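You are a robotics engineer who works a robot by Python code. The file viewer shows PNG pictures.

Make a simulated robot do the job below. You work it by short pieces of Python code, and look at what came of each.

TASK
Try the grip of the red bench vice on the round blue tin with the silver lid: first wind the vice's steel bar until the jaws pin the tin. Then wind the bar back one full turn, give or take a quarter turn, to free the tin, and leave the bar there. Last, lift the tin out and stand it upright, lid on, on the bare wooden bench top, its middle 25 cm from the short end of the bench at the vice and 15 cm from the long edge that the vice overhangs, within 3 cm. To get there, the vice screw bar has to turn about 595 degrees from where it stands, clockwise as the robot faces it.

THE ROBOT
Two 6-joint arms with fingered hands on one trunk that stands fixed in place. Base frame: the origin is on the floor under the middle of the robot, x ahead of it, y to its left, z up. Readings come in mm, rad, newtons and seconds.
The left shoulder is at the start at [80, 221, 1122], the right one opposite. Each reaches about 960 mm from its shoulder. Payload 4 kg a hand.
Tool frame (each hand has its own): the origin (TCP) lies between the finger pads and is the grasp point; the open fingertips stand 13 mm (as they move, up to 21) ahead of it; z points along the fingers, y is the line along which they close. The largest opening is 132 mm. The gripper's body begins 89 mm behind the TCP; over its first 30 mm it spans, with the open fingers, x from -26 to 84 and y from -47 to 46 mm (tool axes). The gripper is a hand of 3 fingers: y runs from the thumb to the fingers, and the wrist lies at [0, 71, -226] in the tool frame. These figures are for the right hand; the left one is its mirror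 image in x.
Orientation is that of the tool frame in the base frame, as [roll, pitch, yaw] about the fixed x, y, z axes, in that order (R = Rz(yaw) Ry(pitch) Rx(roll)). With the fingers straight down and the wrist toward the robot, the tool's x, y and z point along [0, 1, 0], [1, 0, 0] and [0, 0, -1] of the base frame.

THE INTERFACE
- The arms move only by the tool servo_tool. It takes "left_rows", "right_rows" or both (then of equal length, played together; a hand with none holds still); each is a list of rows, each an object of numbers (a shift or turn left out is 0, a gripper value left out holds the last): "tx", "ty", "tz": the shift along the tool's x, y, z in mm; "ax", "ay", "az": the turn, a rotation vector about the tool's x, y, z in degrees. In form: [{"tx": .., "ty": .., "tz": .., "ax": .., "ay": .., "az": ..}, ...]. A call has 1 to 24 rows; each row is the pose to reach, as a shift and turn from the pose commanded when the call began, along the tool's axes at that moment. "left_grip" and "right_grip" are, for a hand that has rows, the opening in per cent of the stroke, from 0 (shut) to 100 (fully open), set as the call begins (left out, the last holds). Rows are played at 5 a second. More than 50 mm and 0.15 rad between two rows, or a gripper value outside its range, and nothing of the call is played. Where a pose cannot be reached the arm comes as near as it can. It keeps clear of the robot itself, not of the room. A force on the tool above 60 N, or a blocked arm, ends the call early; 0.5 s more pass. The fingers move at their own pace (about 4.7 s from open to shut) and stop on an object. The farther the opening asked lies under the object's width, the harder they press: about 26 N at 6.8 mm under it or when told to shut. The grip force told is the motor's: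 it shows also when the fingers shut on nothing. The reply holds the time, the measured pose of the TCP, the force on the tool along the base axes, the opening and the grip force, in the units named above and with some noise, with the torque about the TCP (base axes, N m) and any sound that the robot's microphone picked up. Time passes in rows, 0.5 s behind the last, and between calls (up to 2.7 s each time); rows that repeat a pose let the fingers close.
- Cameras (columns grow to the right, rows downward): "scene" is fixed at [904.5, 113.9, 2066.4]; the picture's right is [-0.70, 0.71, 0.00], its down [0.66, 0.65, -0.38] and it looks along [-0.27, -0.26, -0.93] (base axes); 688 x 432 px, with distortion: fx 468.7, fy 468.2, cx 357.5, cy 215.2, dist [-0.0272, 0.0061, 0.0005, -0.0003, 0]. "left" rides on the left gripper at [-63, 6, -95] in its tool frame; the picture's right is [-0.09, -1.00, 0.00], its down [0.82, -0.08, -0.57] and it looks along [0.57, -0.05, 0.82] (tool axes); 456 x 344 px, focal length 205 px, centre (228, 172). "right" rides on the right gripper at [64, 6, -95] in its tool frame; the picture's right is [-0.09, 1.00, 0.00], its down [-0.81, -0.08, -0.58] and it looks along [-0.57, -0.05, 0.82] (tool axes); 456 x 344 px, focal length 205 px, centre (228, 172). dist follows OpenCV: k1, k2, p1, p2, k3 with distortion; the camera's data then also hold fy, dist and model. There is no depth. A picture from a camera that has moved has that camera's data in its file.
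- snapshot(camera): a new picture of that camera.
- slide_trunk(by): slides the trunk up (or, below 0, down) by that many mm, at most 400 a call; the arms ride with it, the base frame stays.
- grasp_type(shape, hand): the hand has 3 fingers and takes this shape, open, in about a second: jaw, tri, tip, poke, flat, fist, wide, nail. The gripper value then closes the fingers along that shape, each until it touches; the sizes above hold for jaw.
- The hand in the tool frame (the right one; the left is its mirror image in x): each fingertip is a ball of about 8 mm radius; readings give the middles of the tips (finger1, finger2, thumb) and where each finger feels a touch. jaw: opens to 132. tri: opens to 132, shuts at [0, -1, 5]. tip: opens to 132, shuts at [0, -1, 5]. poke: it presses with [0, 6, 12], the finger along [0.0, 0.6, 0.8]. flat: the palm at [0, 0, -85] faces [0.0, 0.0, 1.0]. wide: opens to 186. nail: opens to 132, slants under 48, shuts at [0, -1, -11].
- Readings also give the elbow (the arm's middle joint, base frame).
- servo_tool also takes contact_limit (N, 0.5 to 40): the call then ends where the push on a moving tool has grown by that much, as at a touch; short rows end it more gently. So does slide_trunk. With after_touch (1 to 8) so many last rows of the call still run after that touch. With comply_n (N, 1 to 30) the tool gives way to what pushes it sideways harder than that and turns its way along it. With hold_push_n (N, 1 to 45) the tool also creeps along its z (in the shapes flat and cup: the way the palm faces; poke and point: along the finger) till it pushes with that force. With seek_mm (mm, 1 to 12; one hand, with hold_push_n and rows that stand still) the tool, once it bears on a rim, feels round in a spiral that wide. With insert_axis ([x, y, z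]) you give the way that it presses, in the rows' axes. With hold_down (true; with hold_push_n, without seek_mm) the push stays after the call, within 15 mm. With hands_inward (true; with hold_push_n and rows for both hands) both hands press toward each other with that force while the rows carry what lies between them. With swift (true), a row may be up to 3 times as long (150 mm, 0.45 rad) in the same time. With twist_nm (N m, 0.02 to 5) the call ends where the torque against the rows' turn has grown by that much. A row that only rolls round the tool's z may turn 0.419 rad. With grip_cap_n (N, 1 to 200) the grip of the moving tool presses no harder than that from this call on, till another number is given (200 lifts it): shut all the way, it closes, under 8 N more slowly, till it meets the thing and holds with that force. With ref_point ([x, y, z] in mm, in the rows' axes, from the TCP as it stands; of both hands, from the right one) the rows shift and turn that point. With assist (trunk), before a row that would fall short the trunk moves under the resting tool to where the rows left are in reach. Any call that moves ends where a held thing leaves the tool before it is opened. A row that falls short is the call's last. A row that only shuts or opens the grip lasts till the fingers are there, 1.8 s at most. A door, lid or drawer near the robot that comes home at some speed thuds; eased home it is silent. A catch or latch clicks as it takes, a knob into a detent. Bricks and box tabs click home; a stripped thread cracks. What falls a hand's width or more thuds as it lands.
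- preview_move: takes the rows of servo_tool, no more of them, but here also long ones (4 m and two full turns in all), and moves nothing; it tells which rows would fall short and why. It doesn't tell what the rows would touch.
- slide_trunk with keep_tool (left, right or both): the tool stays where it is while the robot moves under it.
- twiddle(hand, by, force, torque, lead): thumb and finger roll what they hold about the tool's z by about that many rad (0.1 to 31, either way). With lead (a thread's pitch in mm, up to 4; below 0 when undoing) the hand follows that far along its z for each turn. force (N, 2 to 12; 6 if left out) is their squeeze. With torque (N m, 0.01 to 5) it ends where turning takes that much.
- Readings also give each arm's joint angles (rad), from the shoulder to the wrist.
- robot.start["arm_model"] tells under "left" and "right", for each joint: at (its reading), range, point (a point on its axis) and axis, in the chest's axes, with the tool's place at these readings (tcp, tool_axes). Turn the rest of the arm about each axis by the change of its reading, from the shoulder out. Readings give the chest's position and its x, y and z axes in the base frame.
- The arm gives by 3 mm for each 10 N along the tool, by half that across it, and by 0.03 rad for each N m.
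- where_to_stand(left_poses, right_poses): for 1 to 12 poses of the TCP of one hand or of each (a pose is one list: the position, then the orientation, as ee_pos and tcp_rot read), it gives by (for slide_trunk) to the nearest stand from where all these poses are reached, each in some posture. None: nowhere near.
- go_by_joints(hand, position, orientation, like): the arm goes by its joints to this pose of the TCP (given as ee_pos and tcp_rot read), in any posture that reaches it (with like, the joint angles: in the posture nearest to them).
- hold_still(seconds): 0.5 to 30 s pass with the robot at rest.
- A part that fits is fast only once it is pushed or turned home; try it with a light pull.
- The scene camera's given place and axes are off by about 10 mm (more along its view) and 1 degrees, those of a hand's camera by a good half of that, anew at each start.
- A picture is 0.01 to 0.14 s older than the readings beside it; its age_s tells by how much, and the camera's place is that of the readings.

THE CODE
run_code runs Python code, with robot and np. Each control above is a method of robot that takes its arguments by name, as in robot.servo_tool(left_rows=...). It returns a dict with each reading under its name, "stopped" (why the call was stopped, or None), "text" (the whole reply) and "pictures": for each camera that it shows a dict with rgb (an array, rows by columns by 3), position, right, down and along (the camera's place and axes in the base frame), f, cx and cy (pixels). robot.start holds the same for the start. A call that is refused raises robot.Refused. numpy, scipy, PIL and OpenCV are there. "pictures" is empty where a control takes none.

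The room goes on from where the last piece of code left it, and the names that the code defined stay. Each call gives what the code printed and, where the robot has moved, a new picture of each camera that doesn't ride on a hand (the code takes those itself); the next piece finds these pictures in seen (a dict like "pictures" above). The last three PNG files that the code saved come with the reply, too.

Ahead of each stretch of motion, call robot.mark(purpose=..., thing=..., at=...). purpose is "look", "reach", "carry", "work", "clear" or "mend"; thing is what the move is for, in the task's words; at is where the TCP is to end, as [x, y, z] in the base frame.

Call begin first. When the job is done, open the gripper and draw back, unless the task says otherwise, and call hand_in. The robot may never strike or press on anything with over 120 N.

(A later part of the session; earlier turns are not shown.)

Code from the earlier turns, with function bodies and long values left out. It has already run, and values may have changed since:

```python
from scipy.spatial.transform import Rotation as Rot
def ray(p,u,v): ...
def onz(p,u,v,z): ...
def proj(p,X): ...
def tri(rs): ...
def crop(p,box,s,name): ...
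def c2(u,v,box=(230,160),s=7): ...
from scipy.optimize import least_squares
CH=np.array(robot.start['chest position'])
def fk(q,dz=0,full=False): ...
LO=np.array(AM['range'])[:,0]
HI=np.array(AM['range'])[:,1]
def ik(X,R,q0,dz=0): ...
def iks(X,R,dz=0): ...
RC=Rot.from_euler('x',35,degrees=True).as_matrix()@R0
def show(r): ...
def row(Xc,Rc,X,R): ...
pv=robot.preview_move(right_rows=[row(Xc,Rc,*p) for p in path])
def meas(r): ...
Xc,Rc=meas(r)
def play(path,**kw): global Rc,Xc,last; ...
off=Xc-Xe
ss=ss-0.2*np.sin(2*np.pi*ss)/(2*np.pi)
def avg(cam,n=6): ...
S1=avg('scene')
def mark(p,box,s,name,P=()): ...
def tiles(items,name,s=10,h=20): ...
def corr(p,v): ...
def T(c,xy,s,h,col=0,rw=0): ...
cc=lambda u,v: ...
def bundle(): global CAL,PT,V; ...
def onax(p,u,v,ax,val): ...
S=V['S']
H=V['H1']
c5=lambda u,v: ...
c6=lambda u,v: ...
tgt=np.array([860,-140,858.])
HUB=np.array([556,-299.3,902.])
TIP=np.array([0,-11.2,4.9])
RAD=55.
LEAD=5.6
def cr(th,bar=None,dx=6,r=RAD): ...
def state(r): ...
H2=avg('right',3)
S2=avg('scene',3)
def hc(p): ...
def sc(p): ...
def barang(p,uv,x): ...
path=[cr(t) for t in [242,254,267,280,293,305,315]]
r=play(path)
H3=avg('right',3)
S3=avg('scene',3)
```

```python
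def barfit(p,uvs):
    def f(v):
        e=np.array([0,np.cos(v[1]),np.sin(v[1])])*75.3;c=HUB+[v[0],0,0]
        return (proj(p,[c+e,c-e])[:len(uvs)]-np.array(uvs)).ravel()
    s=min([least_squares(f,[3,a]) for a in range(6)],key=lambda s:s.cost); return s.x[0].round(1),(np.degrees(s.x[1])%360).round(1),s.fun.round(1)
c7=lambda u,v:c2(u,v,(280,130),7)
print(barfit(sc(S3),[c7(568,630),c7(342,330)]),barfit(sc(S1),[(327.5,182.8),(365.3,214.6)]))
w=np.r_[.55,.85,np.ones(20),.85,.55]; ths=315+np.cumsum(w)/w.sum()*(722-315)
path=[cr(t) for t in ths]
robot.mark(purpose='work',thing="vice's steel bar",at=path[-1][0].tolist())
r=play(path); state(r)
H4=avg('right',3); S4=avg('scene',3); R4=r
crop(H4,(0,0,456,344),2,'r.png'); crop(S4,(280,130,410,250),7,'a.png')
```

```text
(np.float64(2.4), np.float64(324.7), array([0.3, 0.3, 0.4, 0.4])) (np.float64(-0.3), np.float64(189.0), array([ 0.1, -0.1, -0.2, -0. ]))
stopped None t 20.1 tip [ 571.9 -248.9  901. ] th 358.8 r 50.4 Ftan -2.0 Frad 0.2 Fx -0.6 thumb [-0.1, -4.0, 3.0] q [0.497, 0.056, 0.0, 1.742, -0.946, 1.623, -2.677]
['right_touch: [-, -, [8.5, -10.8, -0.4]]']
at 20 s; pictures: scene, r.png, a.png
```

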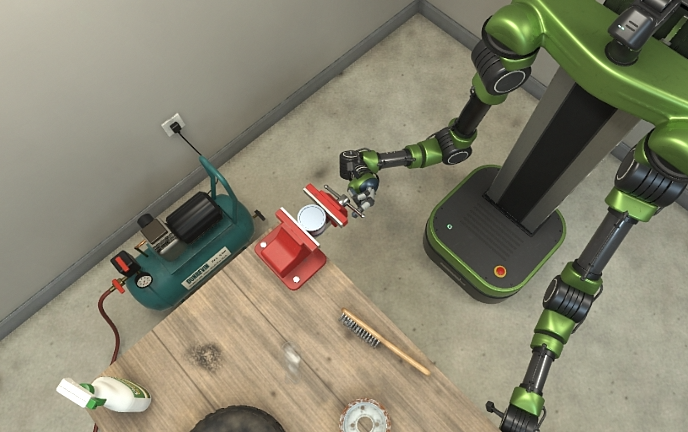

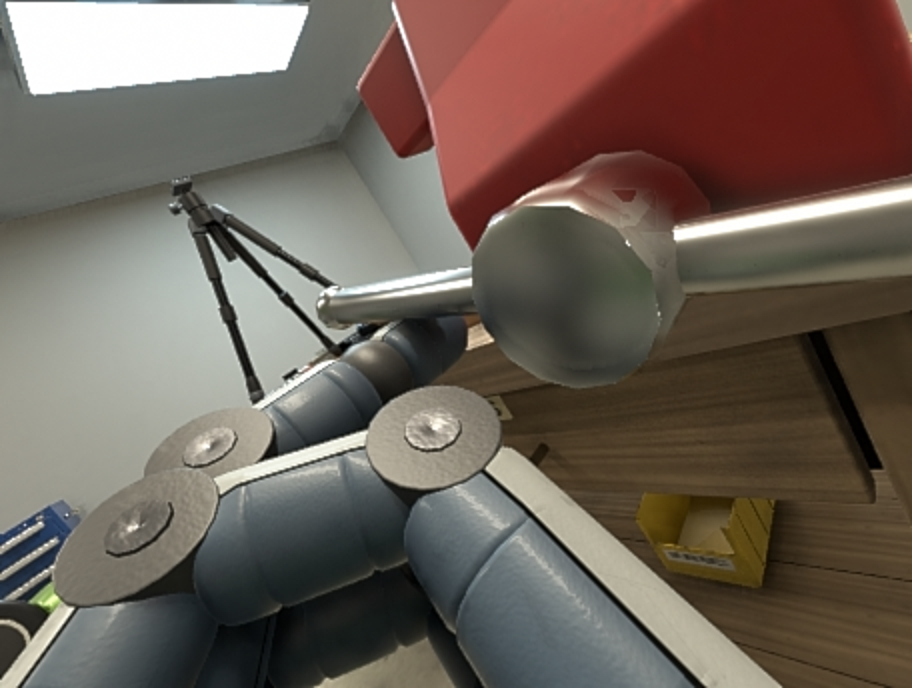

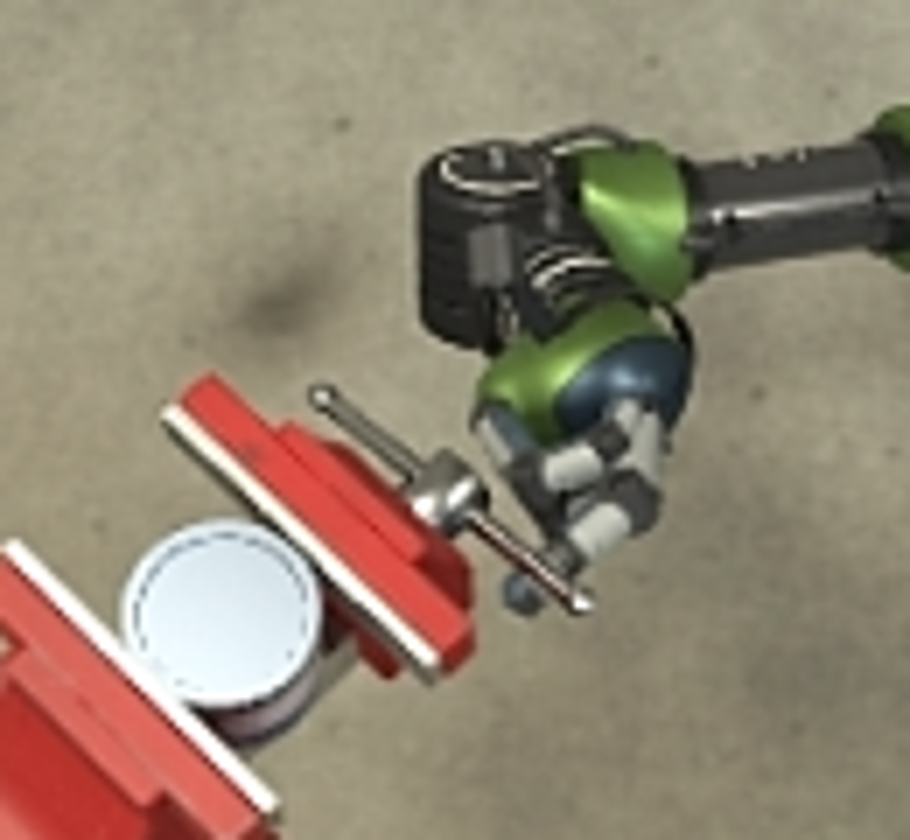

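```python
print(barfit(sc(S4),[c7(581,602),c7(321,396)]))
ths=[727,732,737,742,747,752,756,760,763,766]+list(range(768,796,2))
path=[cr(t) for t in ths]
robot.mark(purpose='work',thing="vice's steel bar",at=cr(775)[0].tolist())
r=play(path,contact_limit=8); state(r); print(r['text'])
H5=avg('right',3); S5=avg('scene',3); R5=r
crop(H5,(0,0,456,344),2,'r.png'); crop(S5,(280,130,410,250),7,'a.png')
```

```text
(np.float64(8.8), np.float64(13.8), array([-0.2,  0. ,  0.2, -0.1]))
stopped None t 25.2 tip [ 573.6 -285.7  952.3] th 74.9 r 52.1 Ftan -7.8 Frad -0.6 Fx 0.7 thumb [0.4, -6.0, 4.6] q [0.576, 0.134, 0.0, 1.796, -0.916, 1.606, -2.525]
['right_touch: [-, -, [4.3, -5.9, -4.2]]']
time: 25.2
left_ee_pos: [689.4, 443.4, 590.4]
left_tcp_rot: [2.672, -0.163, 1.61]
left_ft_force: [0.0, 0.0, -0.8]
left_wrist_torque: [0.05, 0.03, 0.0]
left_finger_gap: 131.9
left_grip_force: 0.0
left_shape: jaw
left_fingertips: [[-12.2, 73.9, 4.8], [12.7, 73.4, 5.4], [-0.3, -75.1, 3.2]]
left_joint angles: [0.309, 0.635, 0.0, 0.988, -0.22, -1.794, -0.283]
left_elbow: [323.4, 300.7, 844.9]
right_ee_pos: [573.5, -291.7, 947.7]
right_tcp_rot: [-0.929, -0.966, -1.568]
right_ft_force: [0.7, 7.4, -2.6]
right_wrist_torque: [-0.01, -0.02, -0.07]
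right_finger_gap: 0.0
right_grip_force: 0.1
right_shape: fist
right_fingertips: [[11.8, -32.0, -82.1], [-11.9, -32.1, -82.4], [0.4, -6.0, 4.6]]
right_touch: [-, -, [4.3, -5.9, -4.2]]
right_joint angles: [0.576, 0.134, 0.0, 1.796, -0.916, 1.606, -2.525]
right_elbow: [157.3, -269.1, 753.0]
right joints allow a turn about the tool's z of: [2.094, -0.698]
trunk travel left (down, up): [-374.0, 466.0]
chest position: [3.6, 1.5, 1121.1]
chest axes: [[1.0, 0.0003, -0.003], [-0.0003, 1.0, -0.0009], [0.003, 0.0009, 1.0]]
at 25 s; pictures: scene, r.png, a.png
```

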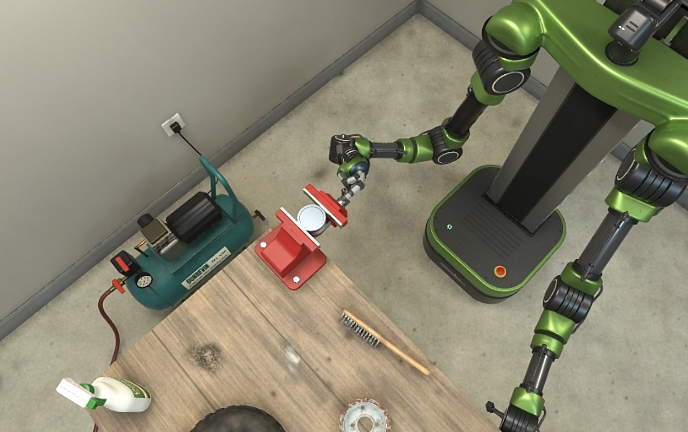

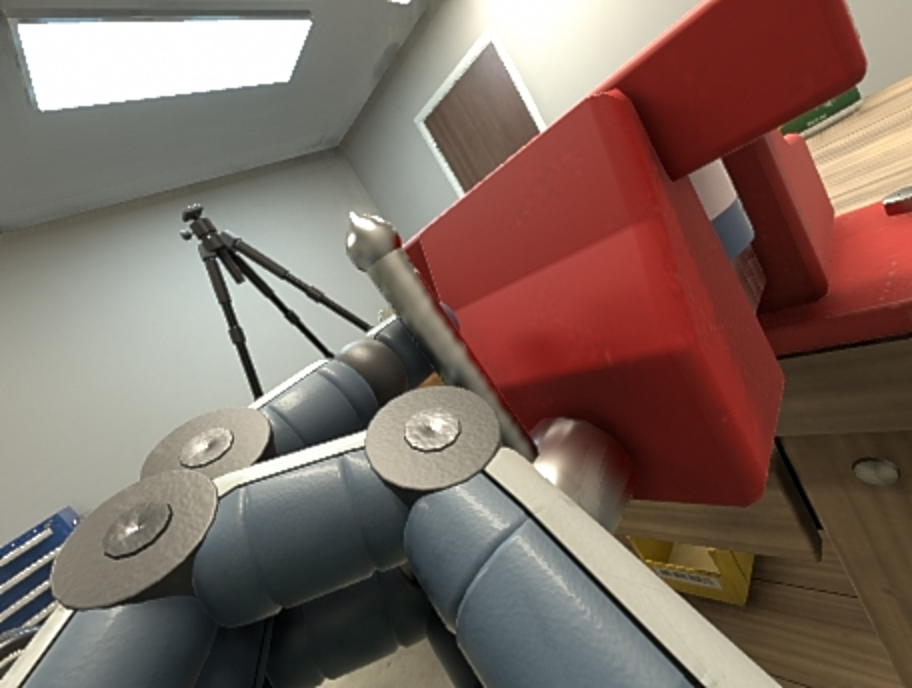

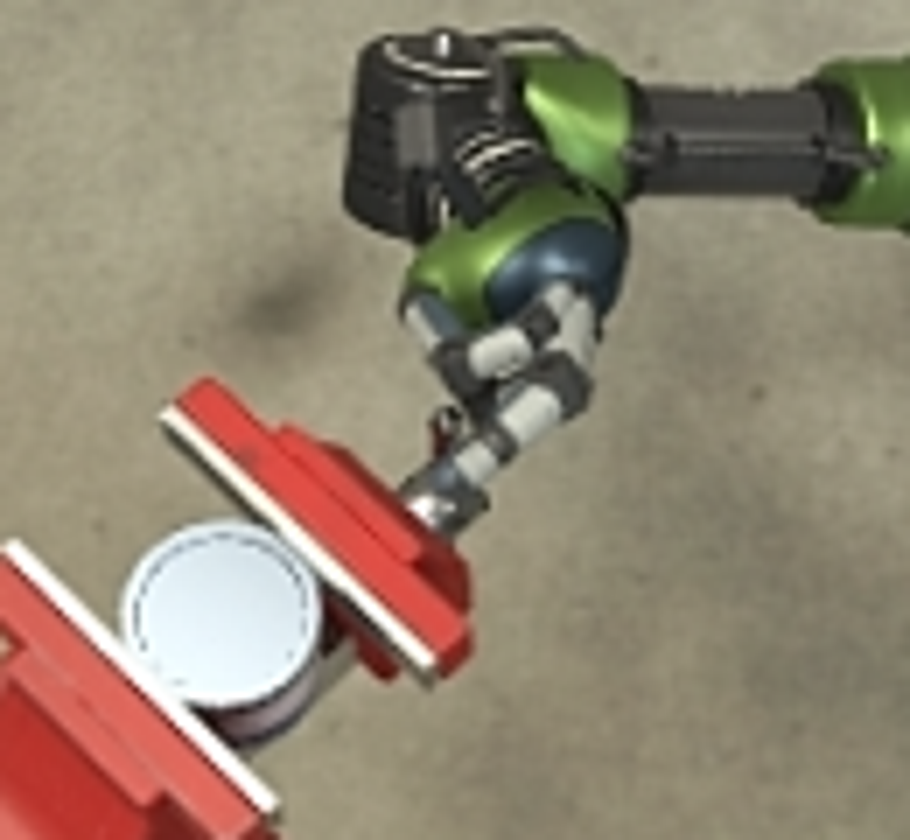

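```python
print('pinned bar angle',barang(hc(H5),(186,121),566.3),barang(sc(S5),c7(446,418),566.3))
LEAD=6.
hop=[cr(t,bar=620,dx=d) for t,d in [(68,2),(68,-11),(77,-21),(90,-23),(103,-21),(112,-11),(113,2),(108,6)]]
robot.mark(purpose='reach',thing="vice's steel bar",at=hop[-1][0].tolist())
r=play(hop); state(r)
H6=avg('right',2); S6=avg('scene',2); R6=r
crop(H6,(0,0,456,344),2,'l.png')
if r['stopped'] is None and np.linalg.norm(r['right_ft_force'])<5:
    w=np.r_[.4,.6,.85,np.ones(19),.85,.5]; ths=108-np.cumsum(w)/w.sum()*(108+268)
    path=[cr(t,bar=min(620,720+t-203)) for t in ths]
    robot.mark(purpose='work',thing="vice's steel bar",at=path[-1][0].tolist())
    r=play(path); state(r)
    H7=avg('right',3); S7=avg('scene',4); R7=r
    crop(H7,(0,0,456,344),2,'r.png'); crop(S7,(280,130,410,250),7,'a.png')
```

```text
pinned bar angle (np.float64(87.3), np.float64(74.7)) (np.float64(86.6), np.float64(78.0))
stopped None t 27.2 tip [ 572.5 -319.8  953.2] th 111.8 r 55.1 Ftan 0.0 Frad 0.4 Fx 0.7 thumb [0.2, -8.5, 3.4] q [0.639, 0.187, 0.0, 1.728, -0.89, 1.662, -2.501]
[]
stopped None t 32.6 tip [ 568.4 -307.3  954.8] th 98.6 r 53.5 Ftan 1.4 Frad 1.6 Fx -0.5 thumb [0.0, -4.4, 3.6] q [0.62, 0.154, 0.0, 1.78, -0.897, 1.635, -2.498]
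['right_touch: [-, -, [-5.7, -14.0, 2.0]]']
at 33 s; pictures: scene, l.png, r.png, a.png
```

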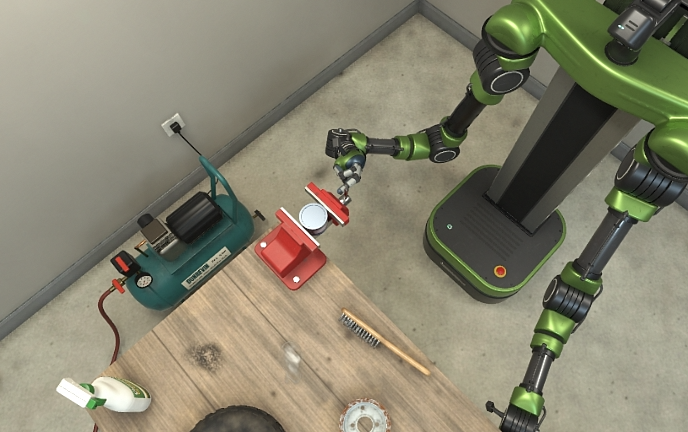

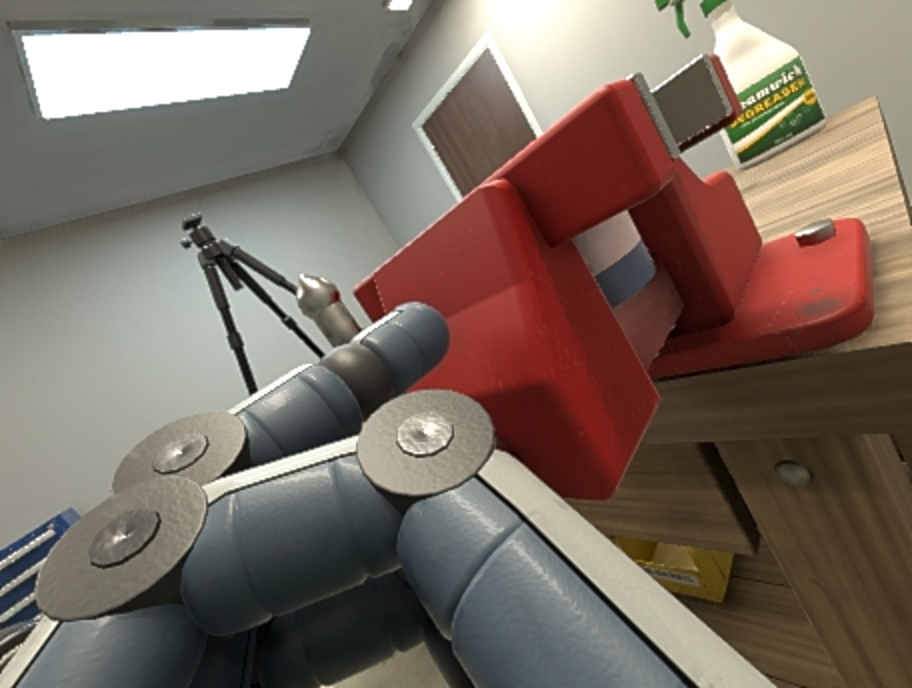

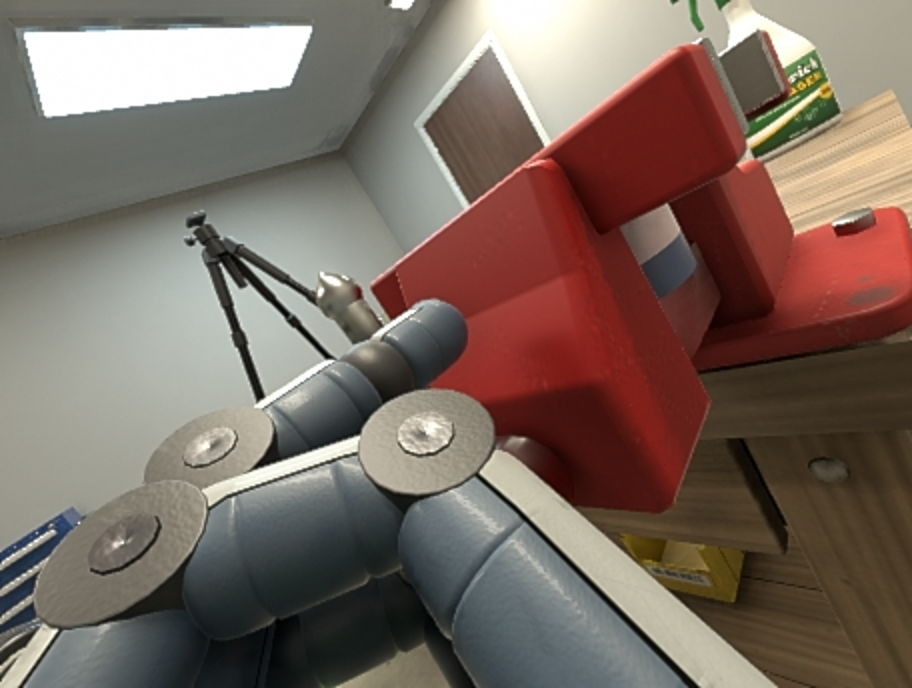

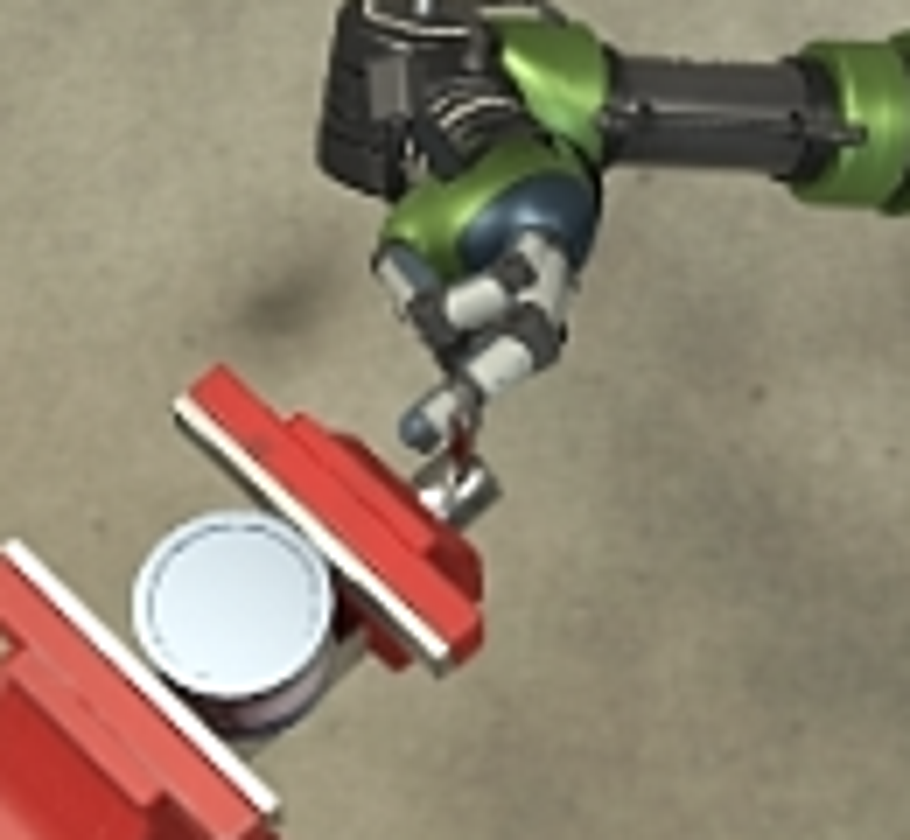

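```python
print('pinned',barang(hc(H6),(158.5,148),566.3),'now',barang(hc(H7),(168.5,147.5),560.3))
mark(S7,(285,170,365,250),14,'a.png')
mark(H2,(180,0,440,140),5,'r.png')
def RG(lean,yaw=0,sg=-1):
    s,c=np.sin(np.radians(lean)),np.cos(np.radians(lean))
    z=np.array([s,0,-c]);y=np.array([0,sg,0.]);R=np.array([np.cross(y,z),y,z]).T
    return Rot.from_euler('z',yaw,degrees=True).as_matrix()@R
HI0=HI.copy();LO0=LO.copy();HI[5]=2.8;LO[5]=-2.8
for sg,seed in [(-1,[.3,.7,0,1.5,-2.2,1.9,-1.4]),(1,[0,.7,0,1.5,-.8,-1.9,-1.5])]:
  for dz in [0,90,150,200,250,300]:
    print(sg,dz,[(lean,yaw,[round(ik(np.array([669,-298,z]),RG(lean,yaw*sg,sg),seed,dz)[0][5],2).item() for z in (950,1025)]) for lean,yaw in [(0,0),(10,0),(10,8),(15,0)]])
HI[:]=HI0;LO[:]=LO0
PL=avg('left',2); crop(PL,(0,0,456,344),2,'l.png')
```

```text
pinned (np.float64(90.1), np.float64(73.2)) now (np.float64(84.6), np.float64(73.9))
-1 0 [(0, 0, [2.29, 2.33]), (10, 0, [2.23, 2.28]), (10, 8, [2.17, 2.23]), (15, 0, [2.19, 2.25])]
-1 90 [(0, 0, [2.2, 2.27]), (10, 0, [2.14, 2.22]), (10, 8, [2.07, 2.16]), (15, 0, [2.1, 2.18])]
-1 150 [(0, 0, [2.12, 2.22]), (10, 0, [2.06, 2.15]), (10, 8, [1.99, 2.09]), (15, 0, [2.02, 2.11])]
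-1 200 [(0, 0, [2.05, 2.16]), (10, 0, [1.98, 2.09]), (10, 8, [1.91, 2.02]), (15, 0, [1.94, 2.05])]
-1 250 [(0, 0, [1.96, 2.09]), (10, 0, [1.9, 2.02]), (10, 8, [1.82, 1.95]), (15, 0, [1.85, 1.98])]
-1 300 [(0, 0, [1.87, 2.01]), (10, 0, [1.8, 1.94]), (10, 8, [1.72, 1.86]), (15, 0, [1.76, 1.9])]
1 0 [(0, 0, [-2.18, -2.23]), (10, 0, [-2.13, -2.19]), (10, 8, [-2.08, -2.15]), (15, 0, [-2.1, -2.17])]
1 90 [(0, 0, [-2.08, -2.16]), (10, 0, [-2.02, -2.11]), (10, 8, [-1.96, -2.06]), (15, 0, [-1.98, -2.08])]
1 150 [(0, 0, [-2.0, -2.1]), (10, 0, [-1.93, -2.04]), (10, 8, [-1.86, -1.98]), (15, 0, [-1.88, -2.0])]
1 200 [(0, 0, [-1.92, -2.03]), (10, 0, [-1.84, -1.97]), (10, 8, [-1.77, -1.9]), (15, 0, [-1.8, -1.92])]
1 250 [(0, 0, [-1.83, -1.96]), (10, 0, [-1.75, -1.89]), (10, 8, [-1.68, -1.82]), (15, 0, [-1.7, -1.84])]
1 300 [(0, 0, [-1.74, -1.88]), (10, 0, [-1.66, -1.8]), (10, 8, [-1.58, -1.73]), (15, 0, [-1.61, -1.75])]
at 33 s; pictures: a.png, r.png, l.png
```

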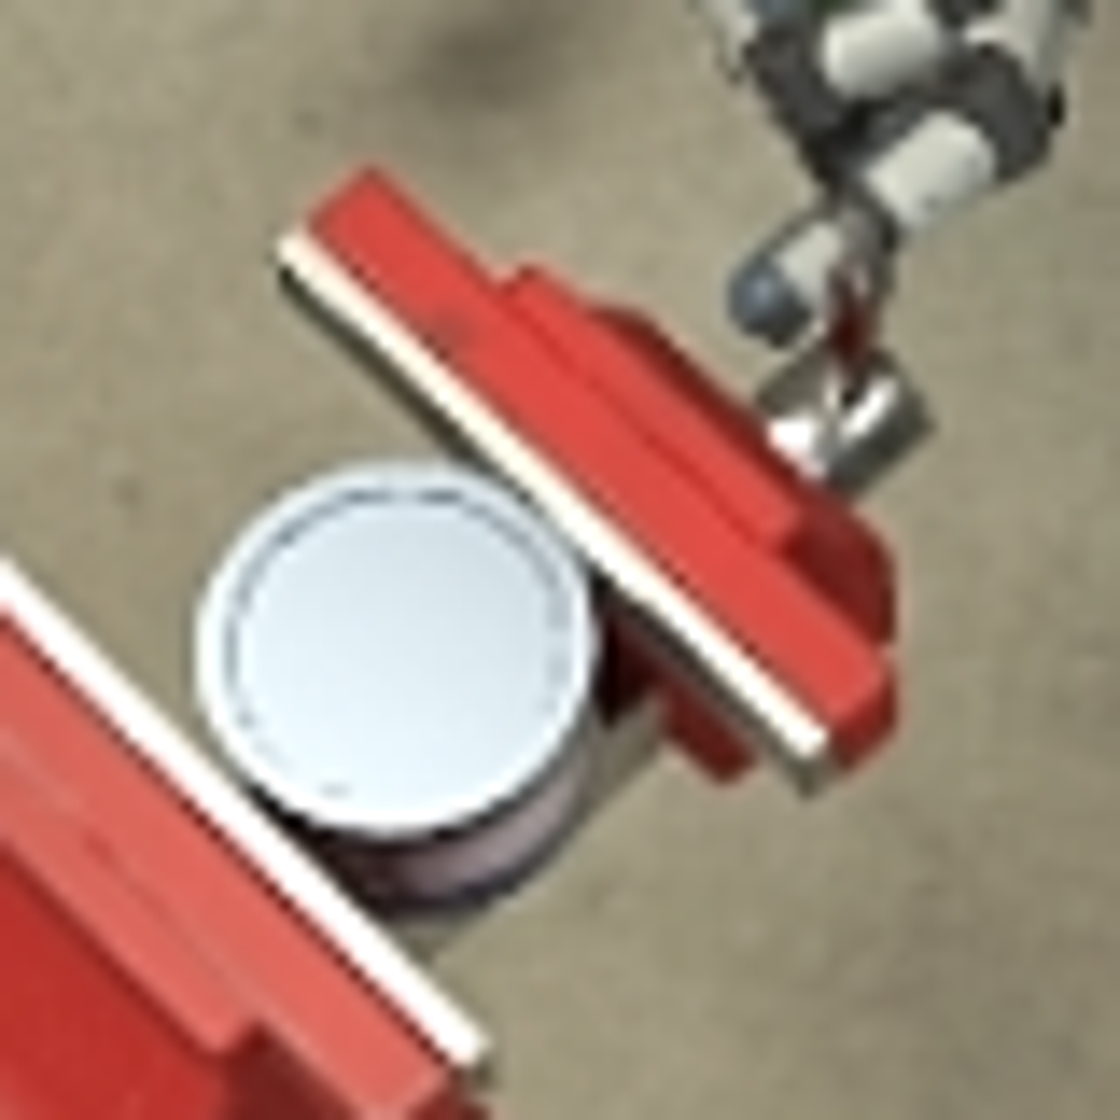

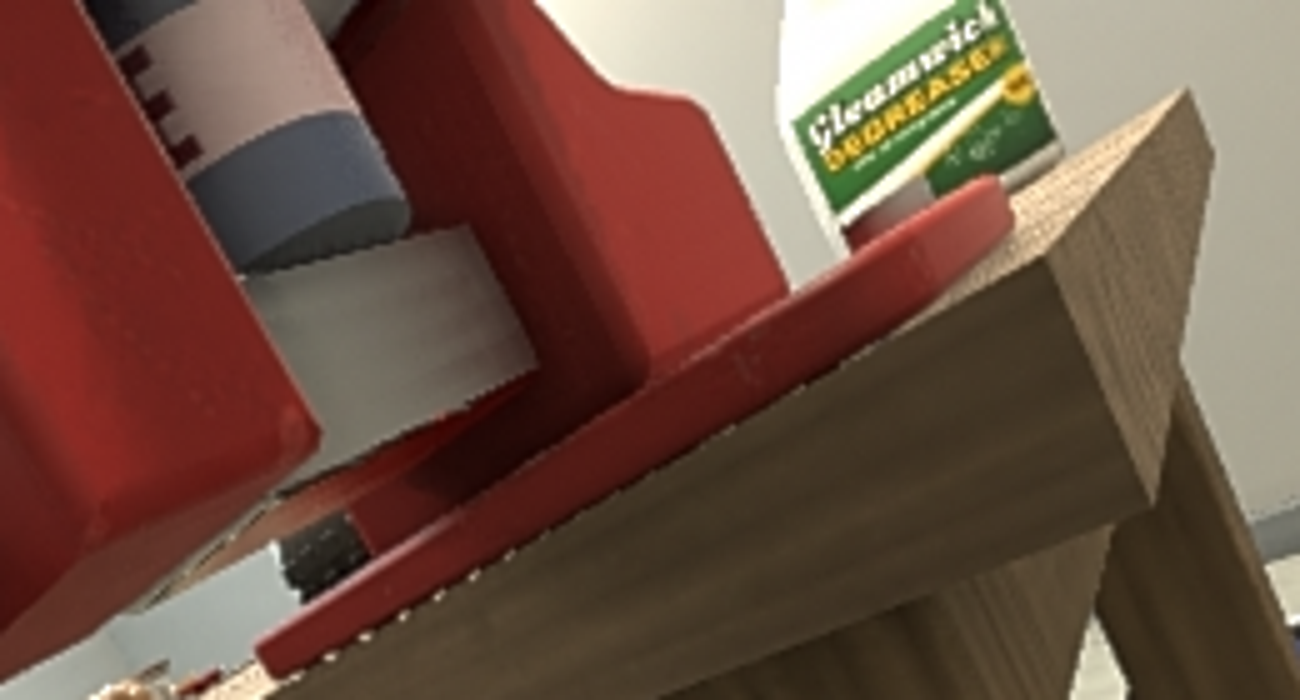

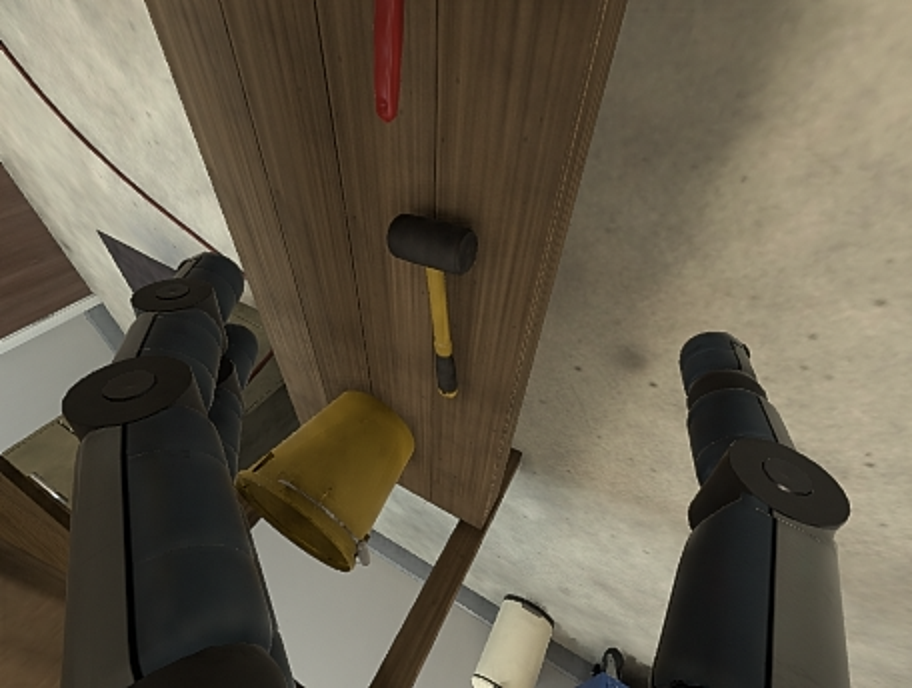

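```python
c14=lambda u,v:c2(u,v,(285,170),14); S=sc(S7)
for n,uv in dict(movR=(277,250),movL=(810,760),fixL=(488,1045)).items(): print(n,onz(S,*c14(*uv),979.5).round(1))
for z in [968,972,976]:
    L=np.array([onz(S,*c14(u,v),z) for u,v in [(195,650),(400,459),(598,640),(395,835),(255,513),(540,512),(540,778),(252,782)]])
    s=least_squares(lambda c:np.linalg.norm(L[:,:2]-c[:2],axis=1)-c[2],[670,-300,35]);print(z,s.x)
def oncyl(p,uv,c,r):
    o,w=ray(p,*uv);d=o[:2]-c;a=w[:2]@w[:2];b=d@w[:2];k=b*b-a*(d@d-r*r);return o+w*(-b-np.sqrt(max(k,0)))/a
cH=lambda u,v:c2(u,v,(180,0),5)
print([oncyl(hc(H2),cH(*uv),np.array([670,-298.5]),35).round(1) for uv in [(320,218),(270,132),(160,22)]])
print('bench corner',tri([ray(hc(H2),*cH(1043,253)),ray(hc(H6),455.5,170)]),onax(hc(H2),*cH(1043,253),0,698.5))
RGr=RG(10); G=np.array([671,-298.5,948.]); PRE=G+[-8,0,85]
qc=np.array(last['right_joint angles'])
W=Xc+[-42,-8,4]
qa,e=ik(W,RC,qc); qb,e2=ik(PRE,RGr,[.3,.7,0,1.5,-2.2,1.9,-1.4],300); print(qa,e,qb,e2)
for s in np.linspace(0,1,9):
    X,R,P=fk(qa+(qb-qa)*s,300,True); print(round(s,2),X.round(),'fing',(X+R@[0,75,5]).round(),'thumb',(X+R@[0,-75,5]).round(),'elbow',P[3].round(),'wrist',P[5].round())
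qg,e=ik(G,RGr,qb,300);print(qg,e,[p.round() for p in fk(qg,300,True)[2]])
for yaw in [30,45,60]:
    for z in [1025,1050]: print(yaw,z,ik(np.array([848.5,-146.5,z]),RG(10,yaw),qb,300))
```

```text
movR [ 633.9 -368.7  979.5]
movL [ 633.4 -227.4  979.5]
fixL [ 710.3 -227.9  979.5]
968 [ 668.48  -299.488   36.696]
972 [ 669.334 -297.991   36.561]
976 [ 670.188 -296.493   36.427]
[array([ 655.2, -330.2,  917.1]), array([ 654.8, -330. ,  931.2]), array([ 648.9, -326.4,  951.5])]
bench corner (array([ 699.83 , -396.236,  855.308]), [2.054125814465423, 2.0541258144654404]) [ 698.5   -398.46   855.576]
[ 0.69   0.084  0.     1.874 -0.869  1.669 -2.434] 3.744505863508316e-13 [ 0.266  0.596  0.     1.451 -2.354  1.963 -1.553] 6.22414178896591e-14
0.0 [ 527. -319. 1254.] fing [ 576. -366. 1221.] thumb [ 486. -267. 1290.] elbow [ 134. -265. 1050.] wrist [ 389. -476. 1144.]
0.12 [ 563. -295. 1215.] fing [ 609. -343. 1180.] thumb [ 525. -241. 1251.] elbow [ 155. -277. 1056.] wrist [ 420. -473. 1153.]
0.25 [ 593. -277. 1174.] fing [ 634. -328. 1138.] thumb [ 559. -220. 1209.] elbow [ 177. -285. 1062.] wrist [ 451. -467. 1163.]
0.38 [ 616. -267. 1134.] fing [ 652. -322. 1098.] thumb [ 587. -206. 1167.] elbow [ 200. -292. 1070.] wrist [ 482. -458. 1175.]
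0.5 [ 633. -263. 1098.] fing [ 664. -323. 1064.] thumb [ 610. -198. 1127.] elbow [ 223. -295. 1080.] wrist [ 513. -446. 1189.]
0.62 [ 646. -266. 1069.] fing [ 669. -331. 1038.] thumb [ 628. -197. 1092.] elbow [ 246. -297. 1091.] wrist [ 543. -431. 1203.]
0.75 [ 655. -274. 1047.] fing [ 671. -343. 1023.] thumb [ 643. -201. 1063.] elbow [ 269. -295. 1103.] wrist [ 571. -413. 1219.]
0.88 [ 660. -285. 1035.] fing [ 669. -359. 1020.] thumb [ 655. -211. 1041.] elbow [ 292. -291. 1117.] wrist [ 598. -392. 1237.]
1.0 [ 663. -298. 1033.] fing [ 664. -374. 1028.] thumb [ 664. -223. 1028.] elbow [ 314. -285. 1132.] wrist [ 624. -369. 1255.]
[ 0.262  0.556  0.     1.264 -2.404  1.796 -1.715] 2.852545553263401e-13 [array([  80., -221., 1524.]), array([  80., -221., 1421.]), array([ 138., -237., 1325.]), array([ 303., -281., 1122.]), array([ 414., -311., 1113.]), array([ 632., -369., 1170.]), array([ 641., -324., 1117.])]
30 1025 (array([ 0.005,  1.24 ,  0.   ,  0.212, -2.471,  1.586, -2.197]), np.float64(54.11939534578134))
30 1050 (array([ 0.005,  1.273,  0.   ,  0.212, -2.469,  1.62 , -2.175]), np.float64(49.889074306246314))
45 1025 (array([ 0.001,  1.246,  0.   ,  0.212, -2.548,  1.712, -2.406]), np.float64(69.89236822503422))
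45 1050 (array([ 0.002,  1.278,  0.   ,  0.212, -2.544,  1.746, -2.387]), np.float64(65.80326386116145))
60 1025 (array([-0.009,  1.253,  0.   ,  0.212, -2.656,  1.818, -2.627]), np.float64(84.55328261514993))
60 1050 (array([-0.008,  1.284,  0.   ,  0.212, -2.65 ,  1.853, -2.611]), np.float64(80.60579986692285))
at 33 s; pictures: none, as the robot has not moved
```

```python
Xl=np.array(last['left_ee_pos']);Rl=Rot.from_euler('xyz',last['left_tcp_rot']).as_matrix()
lrows=[row(Xl,Rl,Xl+[-d,0,0],Rl) for d in [15,43,77,107,125]]
path=[(Xc+d,RC) for d in np.array([[-2,-6,0],[-11,-10,1],[-24,-11,2],[-36,-11,3],[-44,-11,4]])]
print(robot.preview_move(left_rows=lrows,right_rows=[row(Xc,Rc,*p) for p in path])['text'])
robot.mark(purpose='clear',thing="vice's steel bar",at=path[-1][0].tolist())
r=play(path,left_rows=lrows); show(r)
H8=avg('right',2); S8=avg('scene',2)
crop(H8,(0,0,456,344),2,'r.png'); crop(S8,(420,280,640,432),4,'l.png')
```

```text
every row is in reach
left fingertips at the last pose, as now bent (base frame): [[632.0, 429.0, 619.0], [631.0, 452.0, 623.0], [498.0, 446.0, 554.0]]
right fingertips at the last pose, as now bent (base frame): [[438.0, -350.0, 951.0], [438.0, -336.0, 931.0], [524.0, -319.0, 958.0]]
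{'stopped': None, 'time': 34.1, 'left_ee_pos': [564.9, 442.0, 592.7], 'left_ft_force': [-0.8, 0.5, 1.2], 'right_ee_pos': [523.6, -322.7, 955.7], 'right_tcp_rot': [-0.926, -0.961, -1.573], 'right_ft_force': [-1.2, -0.4, -0.6], 'right_wrist_torque': [-0.01, 0.01, -0.02], 'right_finger_gap': 0.0, 'right_grip_force': 0.2, 'right_shape': 'fist', 'right_fingertips': [[11.7, -31.5, -83.3], [-11.4, -32.4, -85.2], [-0.4, -9.3, 2.9]], 'right_joint angles': [0.705, 0.086, 0.0, 1.876, -0.86, 1.679, -2.424], 'right_elbow': [133.1, -266.2, 749.0], "right joints allow a turn about the tool's z of": [2.094, -0.698], 'chest position': [1.2, -1.4, 1122.7]}
at 34 s; pictures: scene, r.png, l.png
```

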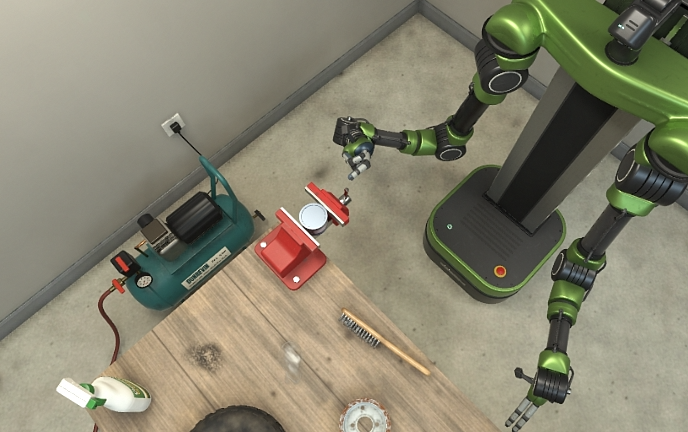

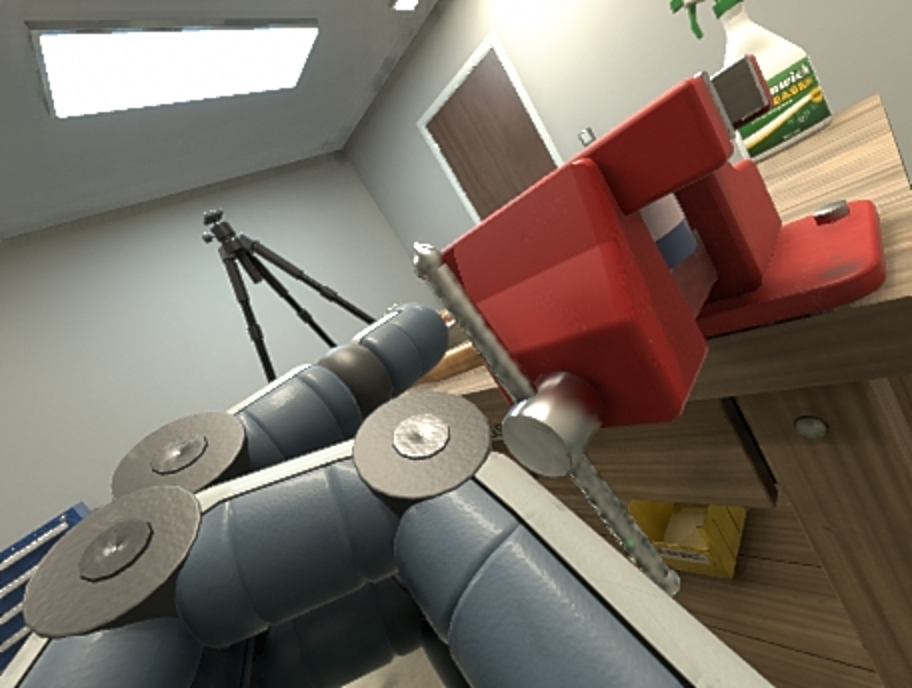

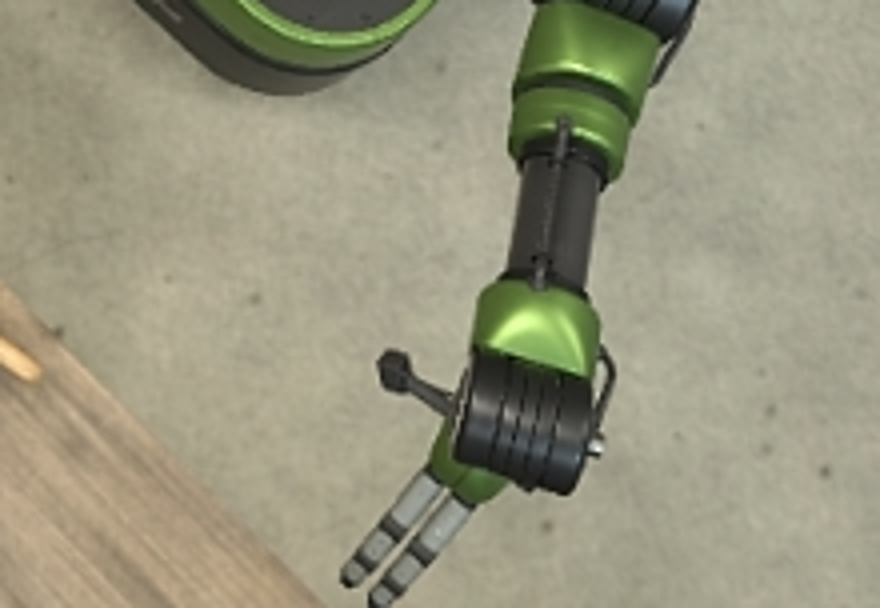

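```python
print('bar',barang(hc(H8),(212.5,129),560.3))
PRE=G+[-6,0,87]
robot.mark(purpose='reach',thing='round blue tin',at=PRE.tolist())
r=robot.slide_trunk(by=300); show(r)
assert r['stopped'] is None
r=robot.grasp_type(shape='jaw',hand='right'); show(r)
assert r['right_finger_gap']>115
Xc,Rc=meas(r); qa=np.array(r['right_joint angles']); DZ=r['chest position'][2]-CH[2]
qb,e=ik(PRE,RGr,qb,DZ); off=Xc-fk(qa,DZ)[0]
ss=np.linspace(0,1,18)[1:]; ss=ss-0.3*np.sin(2*np.pi*ss)/(2*np.pi)
path=[(fk(qa+(qb-qa)*s,DZ)[0]+off*(1-s)+[0,0,14*np.sin(np.pi*s)],Rot.from_matrix(fk(qa+(qb-qa)*s,DZ)[1]).as_matrix()) for s in ss]
path[-1]=(PRE,RGr)
print(max(np.linalg.norm(Rot.from_matrix(path[i][1].T@path[i+1][1]).as_rotvec()) for i in range(len(path)-1)))
pv=robot.preview_move(right_rows=[row(Xc,Rc,*p) for p in path])['text']; print(pv)
if 'every row is in reach' in pv:
    r=play(path,right_grip=74); show(r)
    H9=avg('right',3); S9=avg('scene',2); R9=r
    mark(hc(H9),(0,0,456,344),3,'r.png',[np.array([669.3,-298,972])+[36.5*np.cos(a),36.5*np.sin(a),0] for a in np.arange(12)*np.pi/6])
```

```text
bar (np.float64(83.0), np.float64(75.1))
{'stopped': None, 'time': 38.5, 'left_ee_pos': [564.3, 442.3, 891.5], 'left_ft_force': [0.0, -0.3, 0.1], 'right_ee_pos': [524.4, -323.3, 1255.0], 'right_tcp_rot': [-0.925, -0.961, -1.573], 'right_ft_force': [0.8, -0.3, 0.2], 'right_wrist_torque': [-0.05, 0.03, 0.02], 'right_finger_gap': 0.0, 'right_grip_force': 0.0, 'right_shape': 'fist', 'right_fingertips': [[11.7, -31.5, -83.3], [-11.4, -32.4, -85.2], [-0.4, -9.3, 2.9]], 'right_joint angles': [0.707, 0.086, 0.0, 1.876, -0.86, 1.679, -2.424], 'right_elbow': [133.6, -267.0, 1048.3], 'chest position': [2.9, -0.3, 1420.7]}
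{'stopped': None, 'time': 39.4, 'left_ee_pos': [564.2, 442.5, 891.9], 'left_ft_force': [1.0, -0.2, -1.0], 'right_ee_pos': [524.1, -323.1, 1255.1], 'right_tcp_rot': [-0.925, -0.961, -1.573], 'right_ft_force': [0.5, -0.4, -0.1], 'right_wrist_torque': [0.03, 0.0, -0.01], 'right_finger_gap': 56.6, 'right_grip_force': 0.0, 'right_shape': 'jaw', 'right_fingertips': [[11.5, -44.5, -75.2], [-11.8, -43.7, -74.8], [0.3, -56.5, 8.8]], 'right_joint angles': [0.707, 0.084, 0.0, 1.876, -0.86, 1.679, -2.424], 'right_elbow': [133.6, -267.0, 1048.3], 'chest position': [2.7, -0.2, 1420.8]}
Traceback (most recent call last):
  File "code22", line 7, in <module>
    assert r['right_finger_gap']>115
           ^^^^^^^^^^^^^^^^^^^^^^^^^
AssertionError
at 40 s; pictures: scene
```

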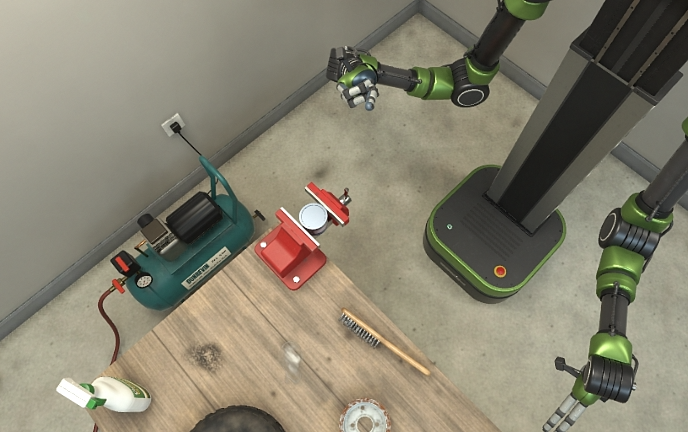

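```python
print(r['text'])
H9=avg('right',2); S9=avg('scene',2)
crop(H9,(0,0,456,344),2,'r.png'); crop(S9,(310,30,410,130),8,'a.png')
print(robot.preview_move(right_rows=[dict(tx=0)])['text'])
Xm,Rm=meas(r); print([(Xm+Rm@f).round() for f in r['right_fingertips']])
```

```text
time: 39.4
left_ee_pos: [564.2, 442.5, 891.9]
left_tcp_rot: [2.669, -0.164, 1.61]
left_ft_force: [1.0, -0.2, -1.0]
left_wrist_torque: [0.0, 0.01, 0.0]
left_finger_gap: 131.9
left_grip_force: 0.0
left_shape: jaw
left_fingertips: [[-12.2, 73.9, 4.8], [12.7, 73.4, 5.4], [-0.3, -75.1, 3.2]]
left_joint angles: [0.387, 0.278, 0.0, 1.555, -0.248, -1.979, -0.412]
left_elbow: [210.9, 274.6, 1074.5]
right_ee_pos: [524.1, -323.1, 1255.1]
right_tcp_rot: [-0.925, -0.961, -1.573]
right_ft_force: [0.5, -0.4, -0.1]
right_wrist_torque: [0.03, 0.0, -0.01]
right_finger_gap: 56.6
right_grip_force: 0.0
right_shape: jaw
right_fingertips: [[11.5, -44.5, -75.2], [-11.8, -43.7, -74.8], [0.3, -56.5, 8.8]]
right_joint angles: [0.707, 0.084, 0.0, 1.876, -0.86, 1.679, -2.424]
right_elbow: [133.6, -267.0, 1048.3]
trunk travel left (down, up): [-674.0, 166.0]
chest position: [2.7, -0.2, 1420.8]
chest axes: [[1.0, 0.0, -0.0021], [0.0, 1.0, 0.0], [0.0021, 0.0, 1.0]]
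every row is in reach
right fingertips at the last pose, as now bent (base frame): [[434.0, -337.0, 1260.0], [434.0, -323.0, 1241.0], [496.0, -284.0, 1283.0]]
[array([ 437., -337., 1259.]), array([ 438., -324., 1240.]), array([ 497., -282., 1284.])]
at 45 s; pictures: scene, r.png, a.png
```

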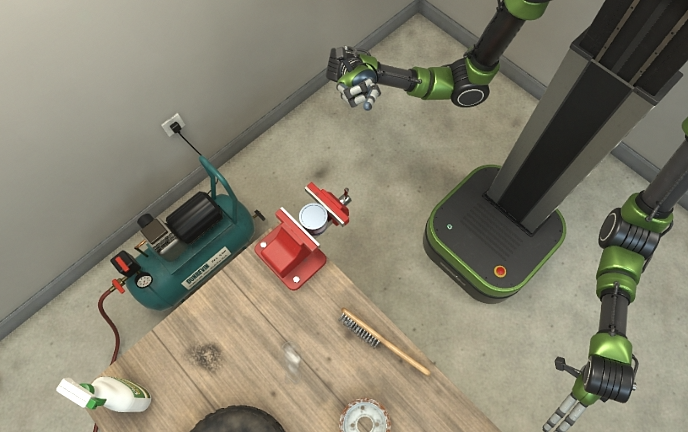

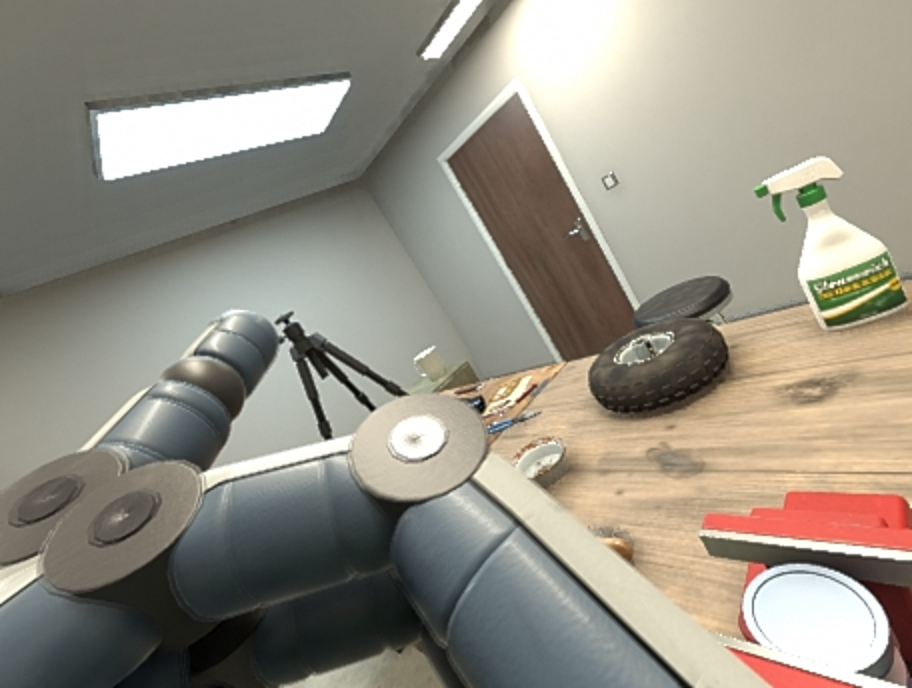

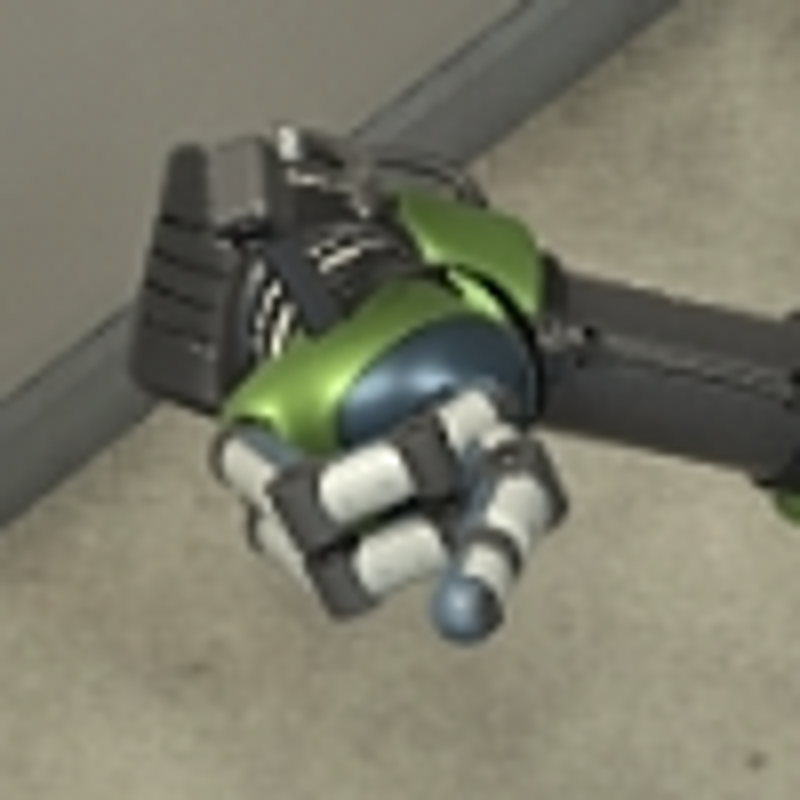

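```python
robot.mark(purpose='mend',thing='round blue tin',at=[524,-323,1255])
r=robot.grasp_type(shape='wide',hand='right'); show(r)
H9=avg('right',1); crop(H9,(0,0,456,344),2,'r.png')
```

```text
{'stopped': None, 'time': 46.4, 'left_ee_pos': [564.2, 441.9, 891.3], 'left_ft_force': [-0.2, 0.0, 0.4], 'right_ee_pos': [524.2, -323.1, 1255.3], 'right_tcp_rot': [-0.925, -0.961, -1.573], 'right_ft_force': [-0.1, -0.8, -0.2], 'right_wrist_torque': [0.0, 0.02, -0.01], 'right_finger_gap': 47.0, 'right_grip_force': 0.1, 'right_shape': 'wide', 'right_fingertips': [[11.8, -50.6, -82.2], [-11.2, -49.8, -82.3], [0.1, -80.1, -3.1]], 'right_joint angles': [0.707, 0.084, 0.0, 1.878, -0.86, 1.679, -2.424], 'right_elbow': [133.6, -267.0, 1048.3], 'chest position': [2.7, -0.3, 1420.8]}
at 47 s; pictures: scene, r.png
```

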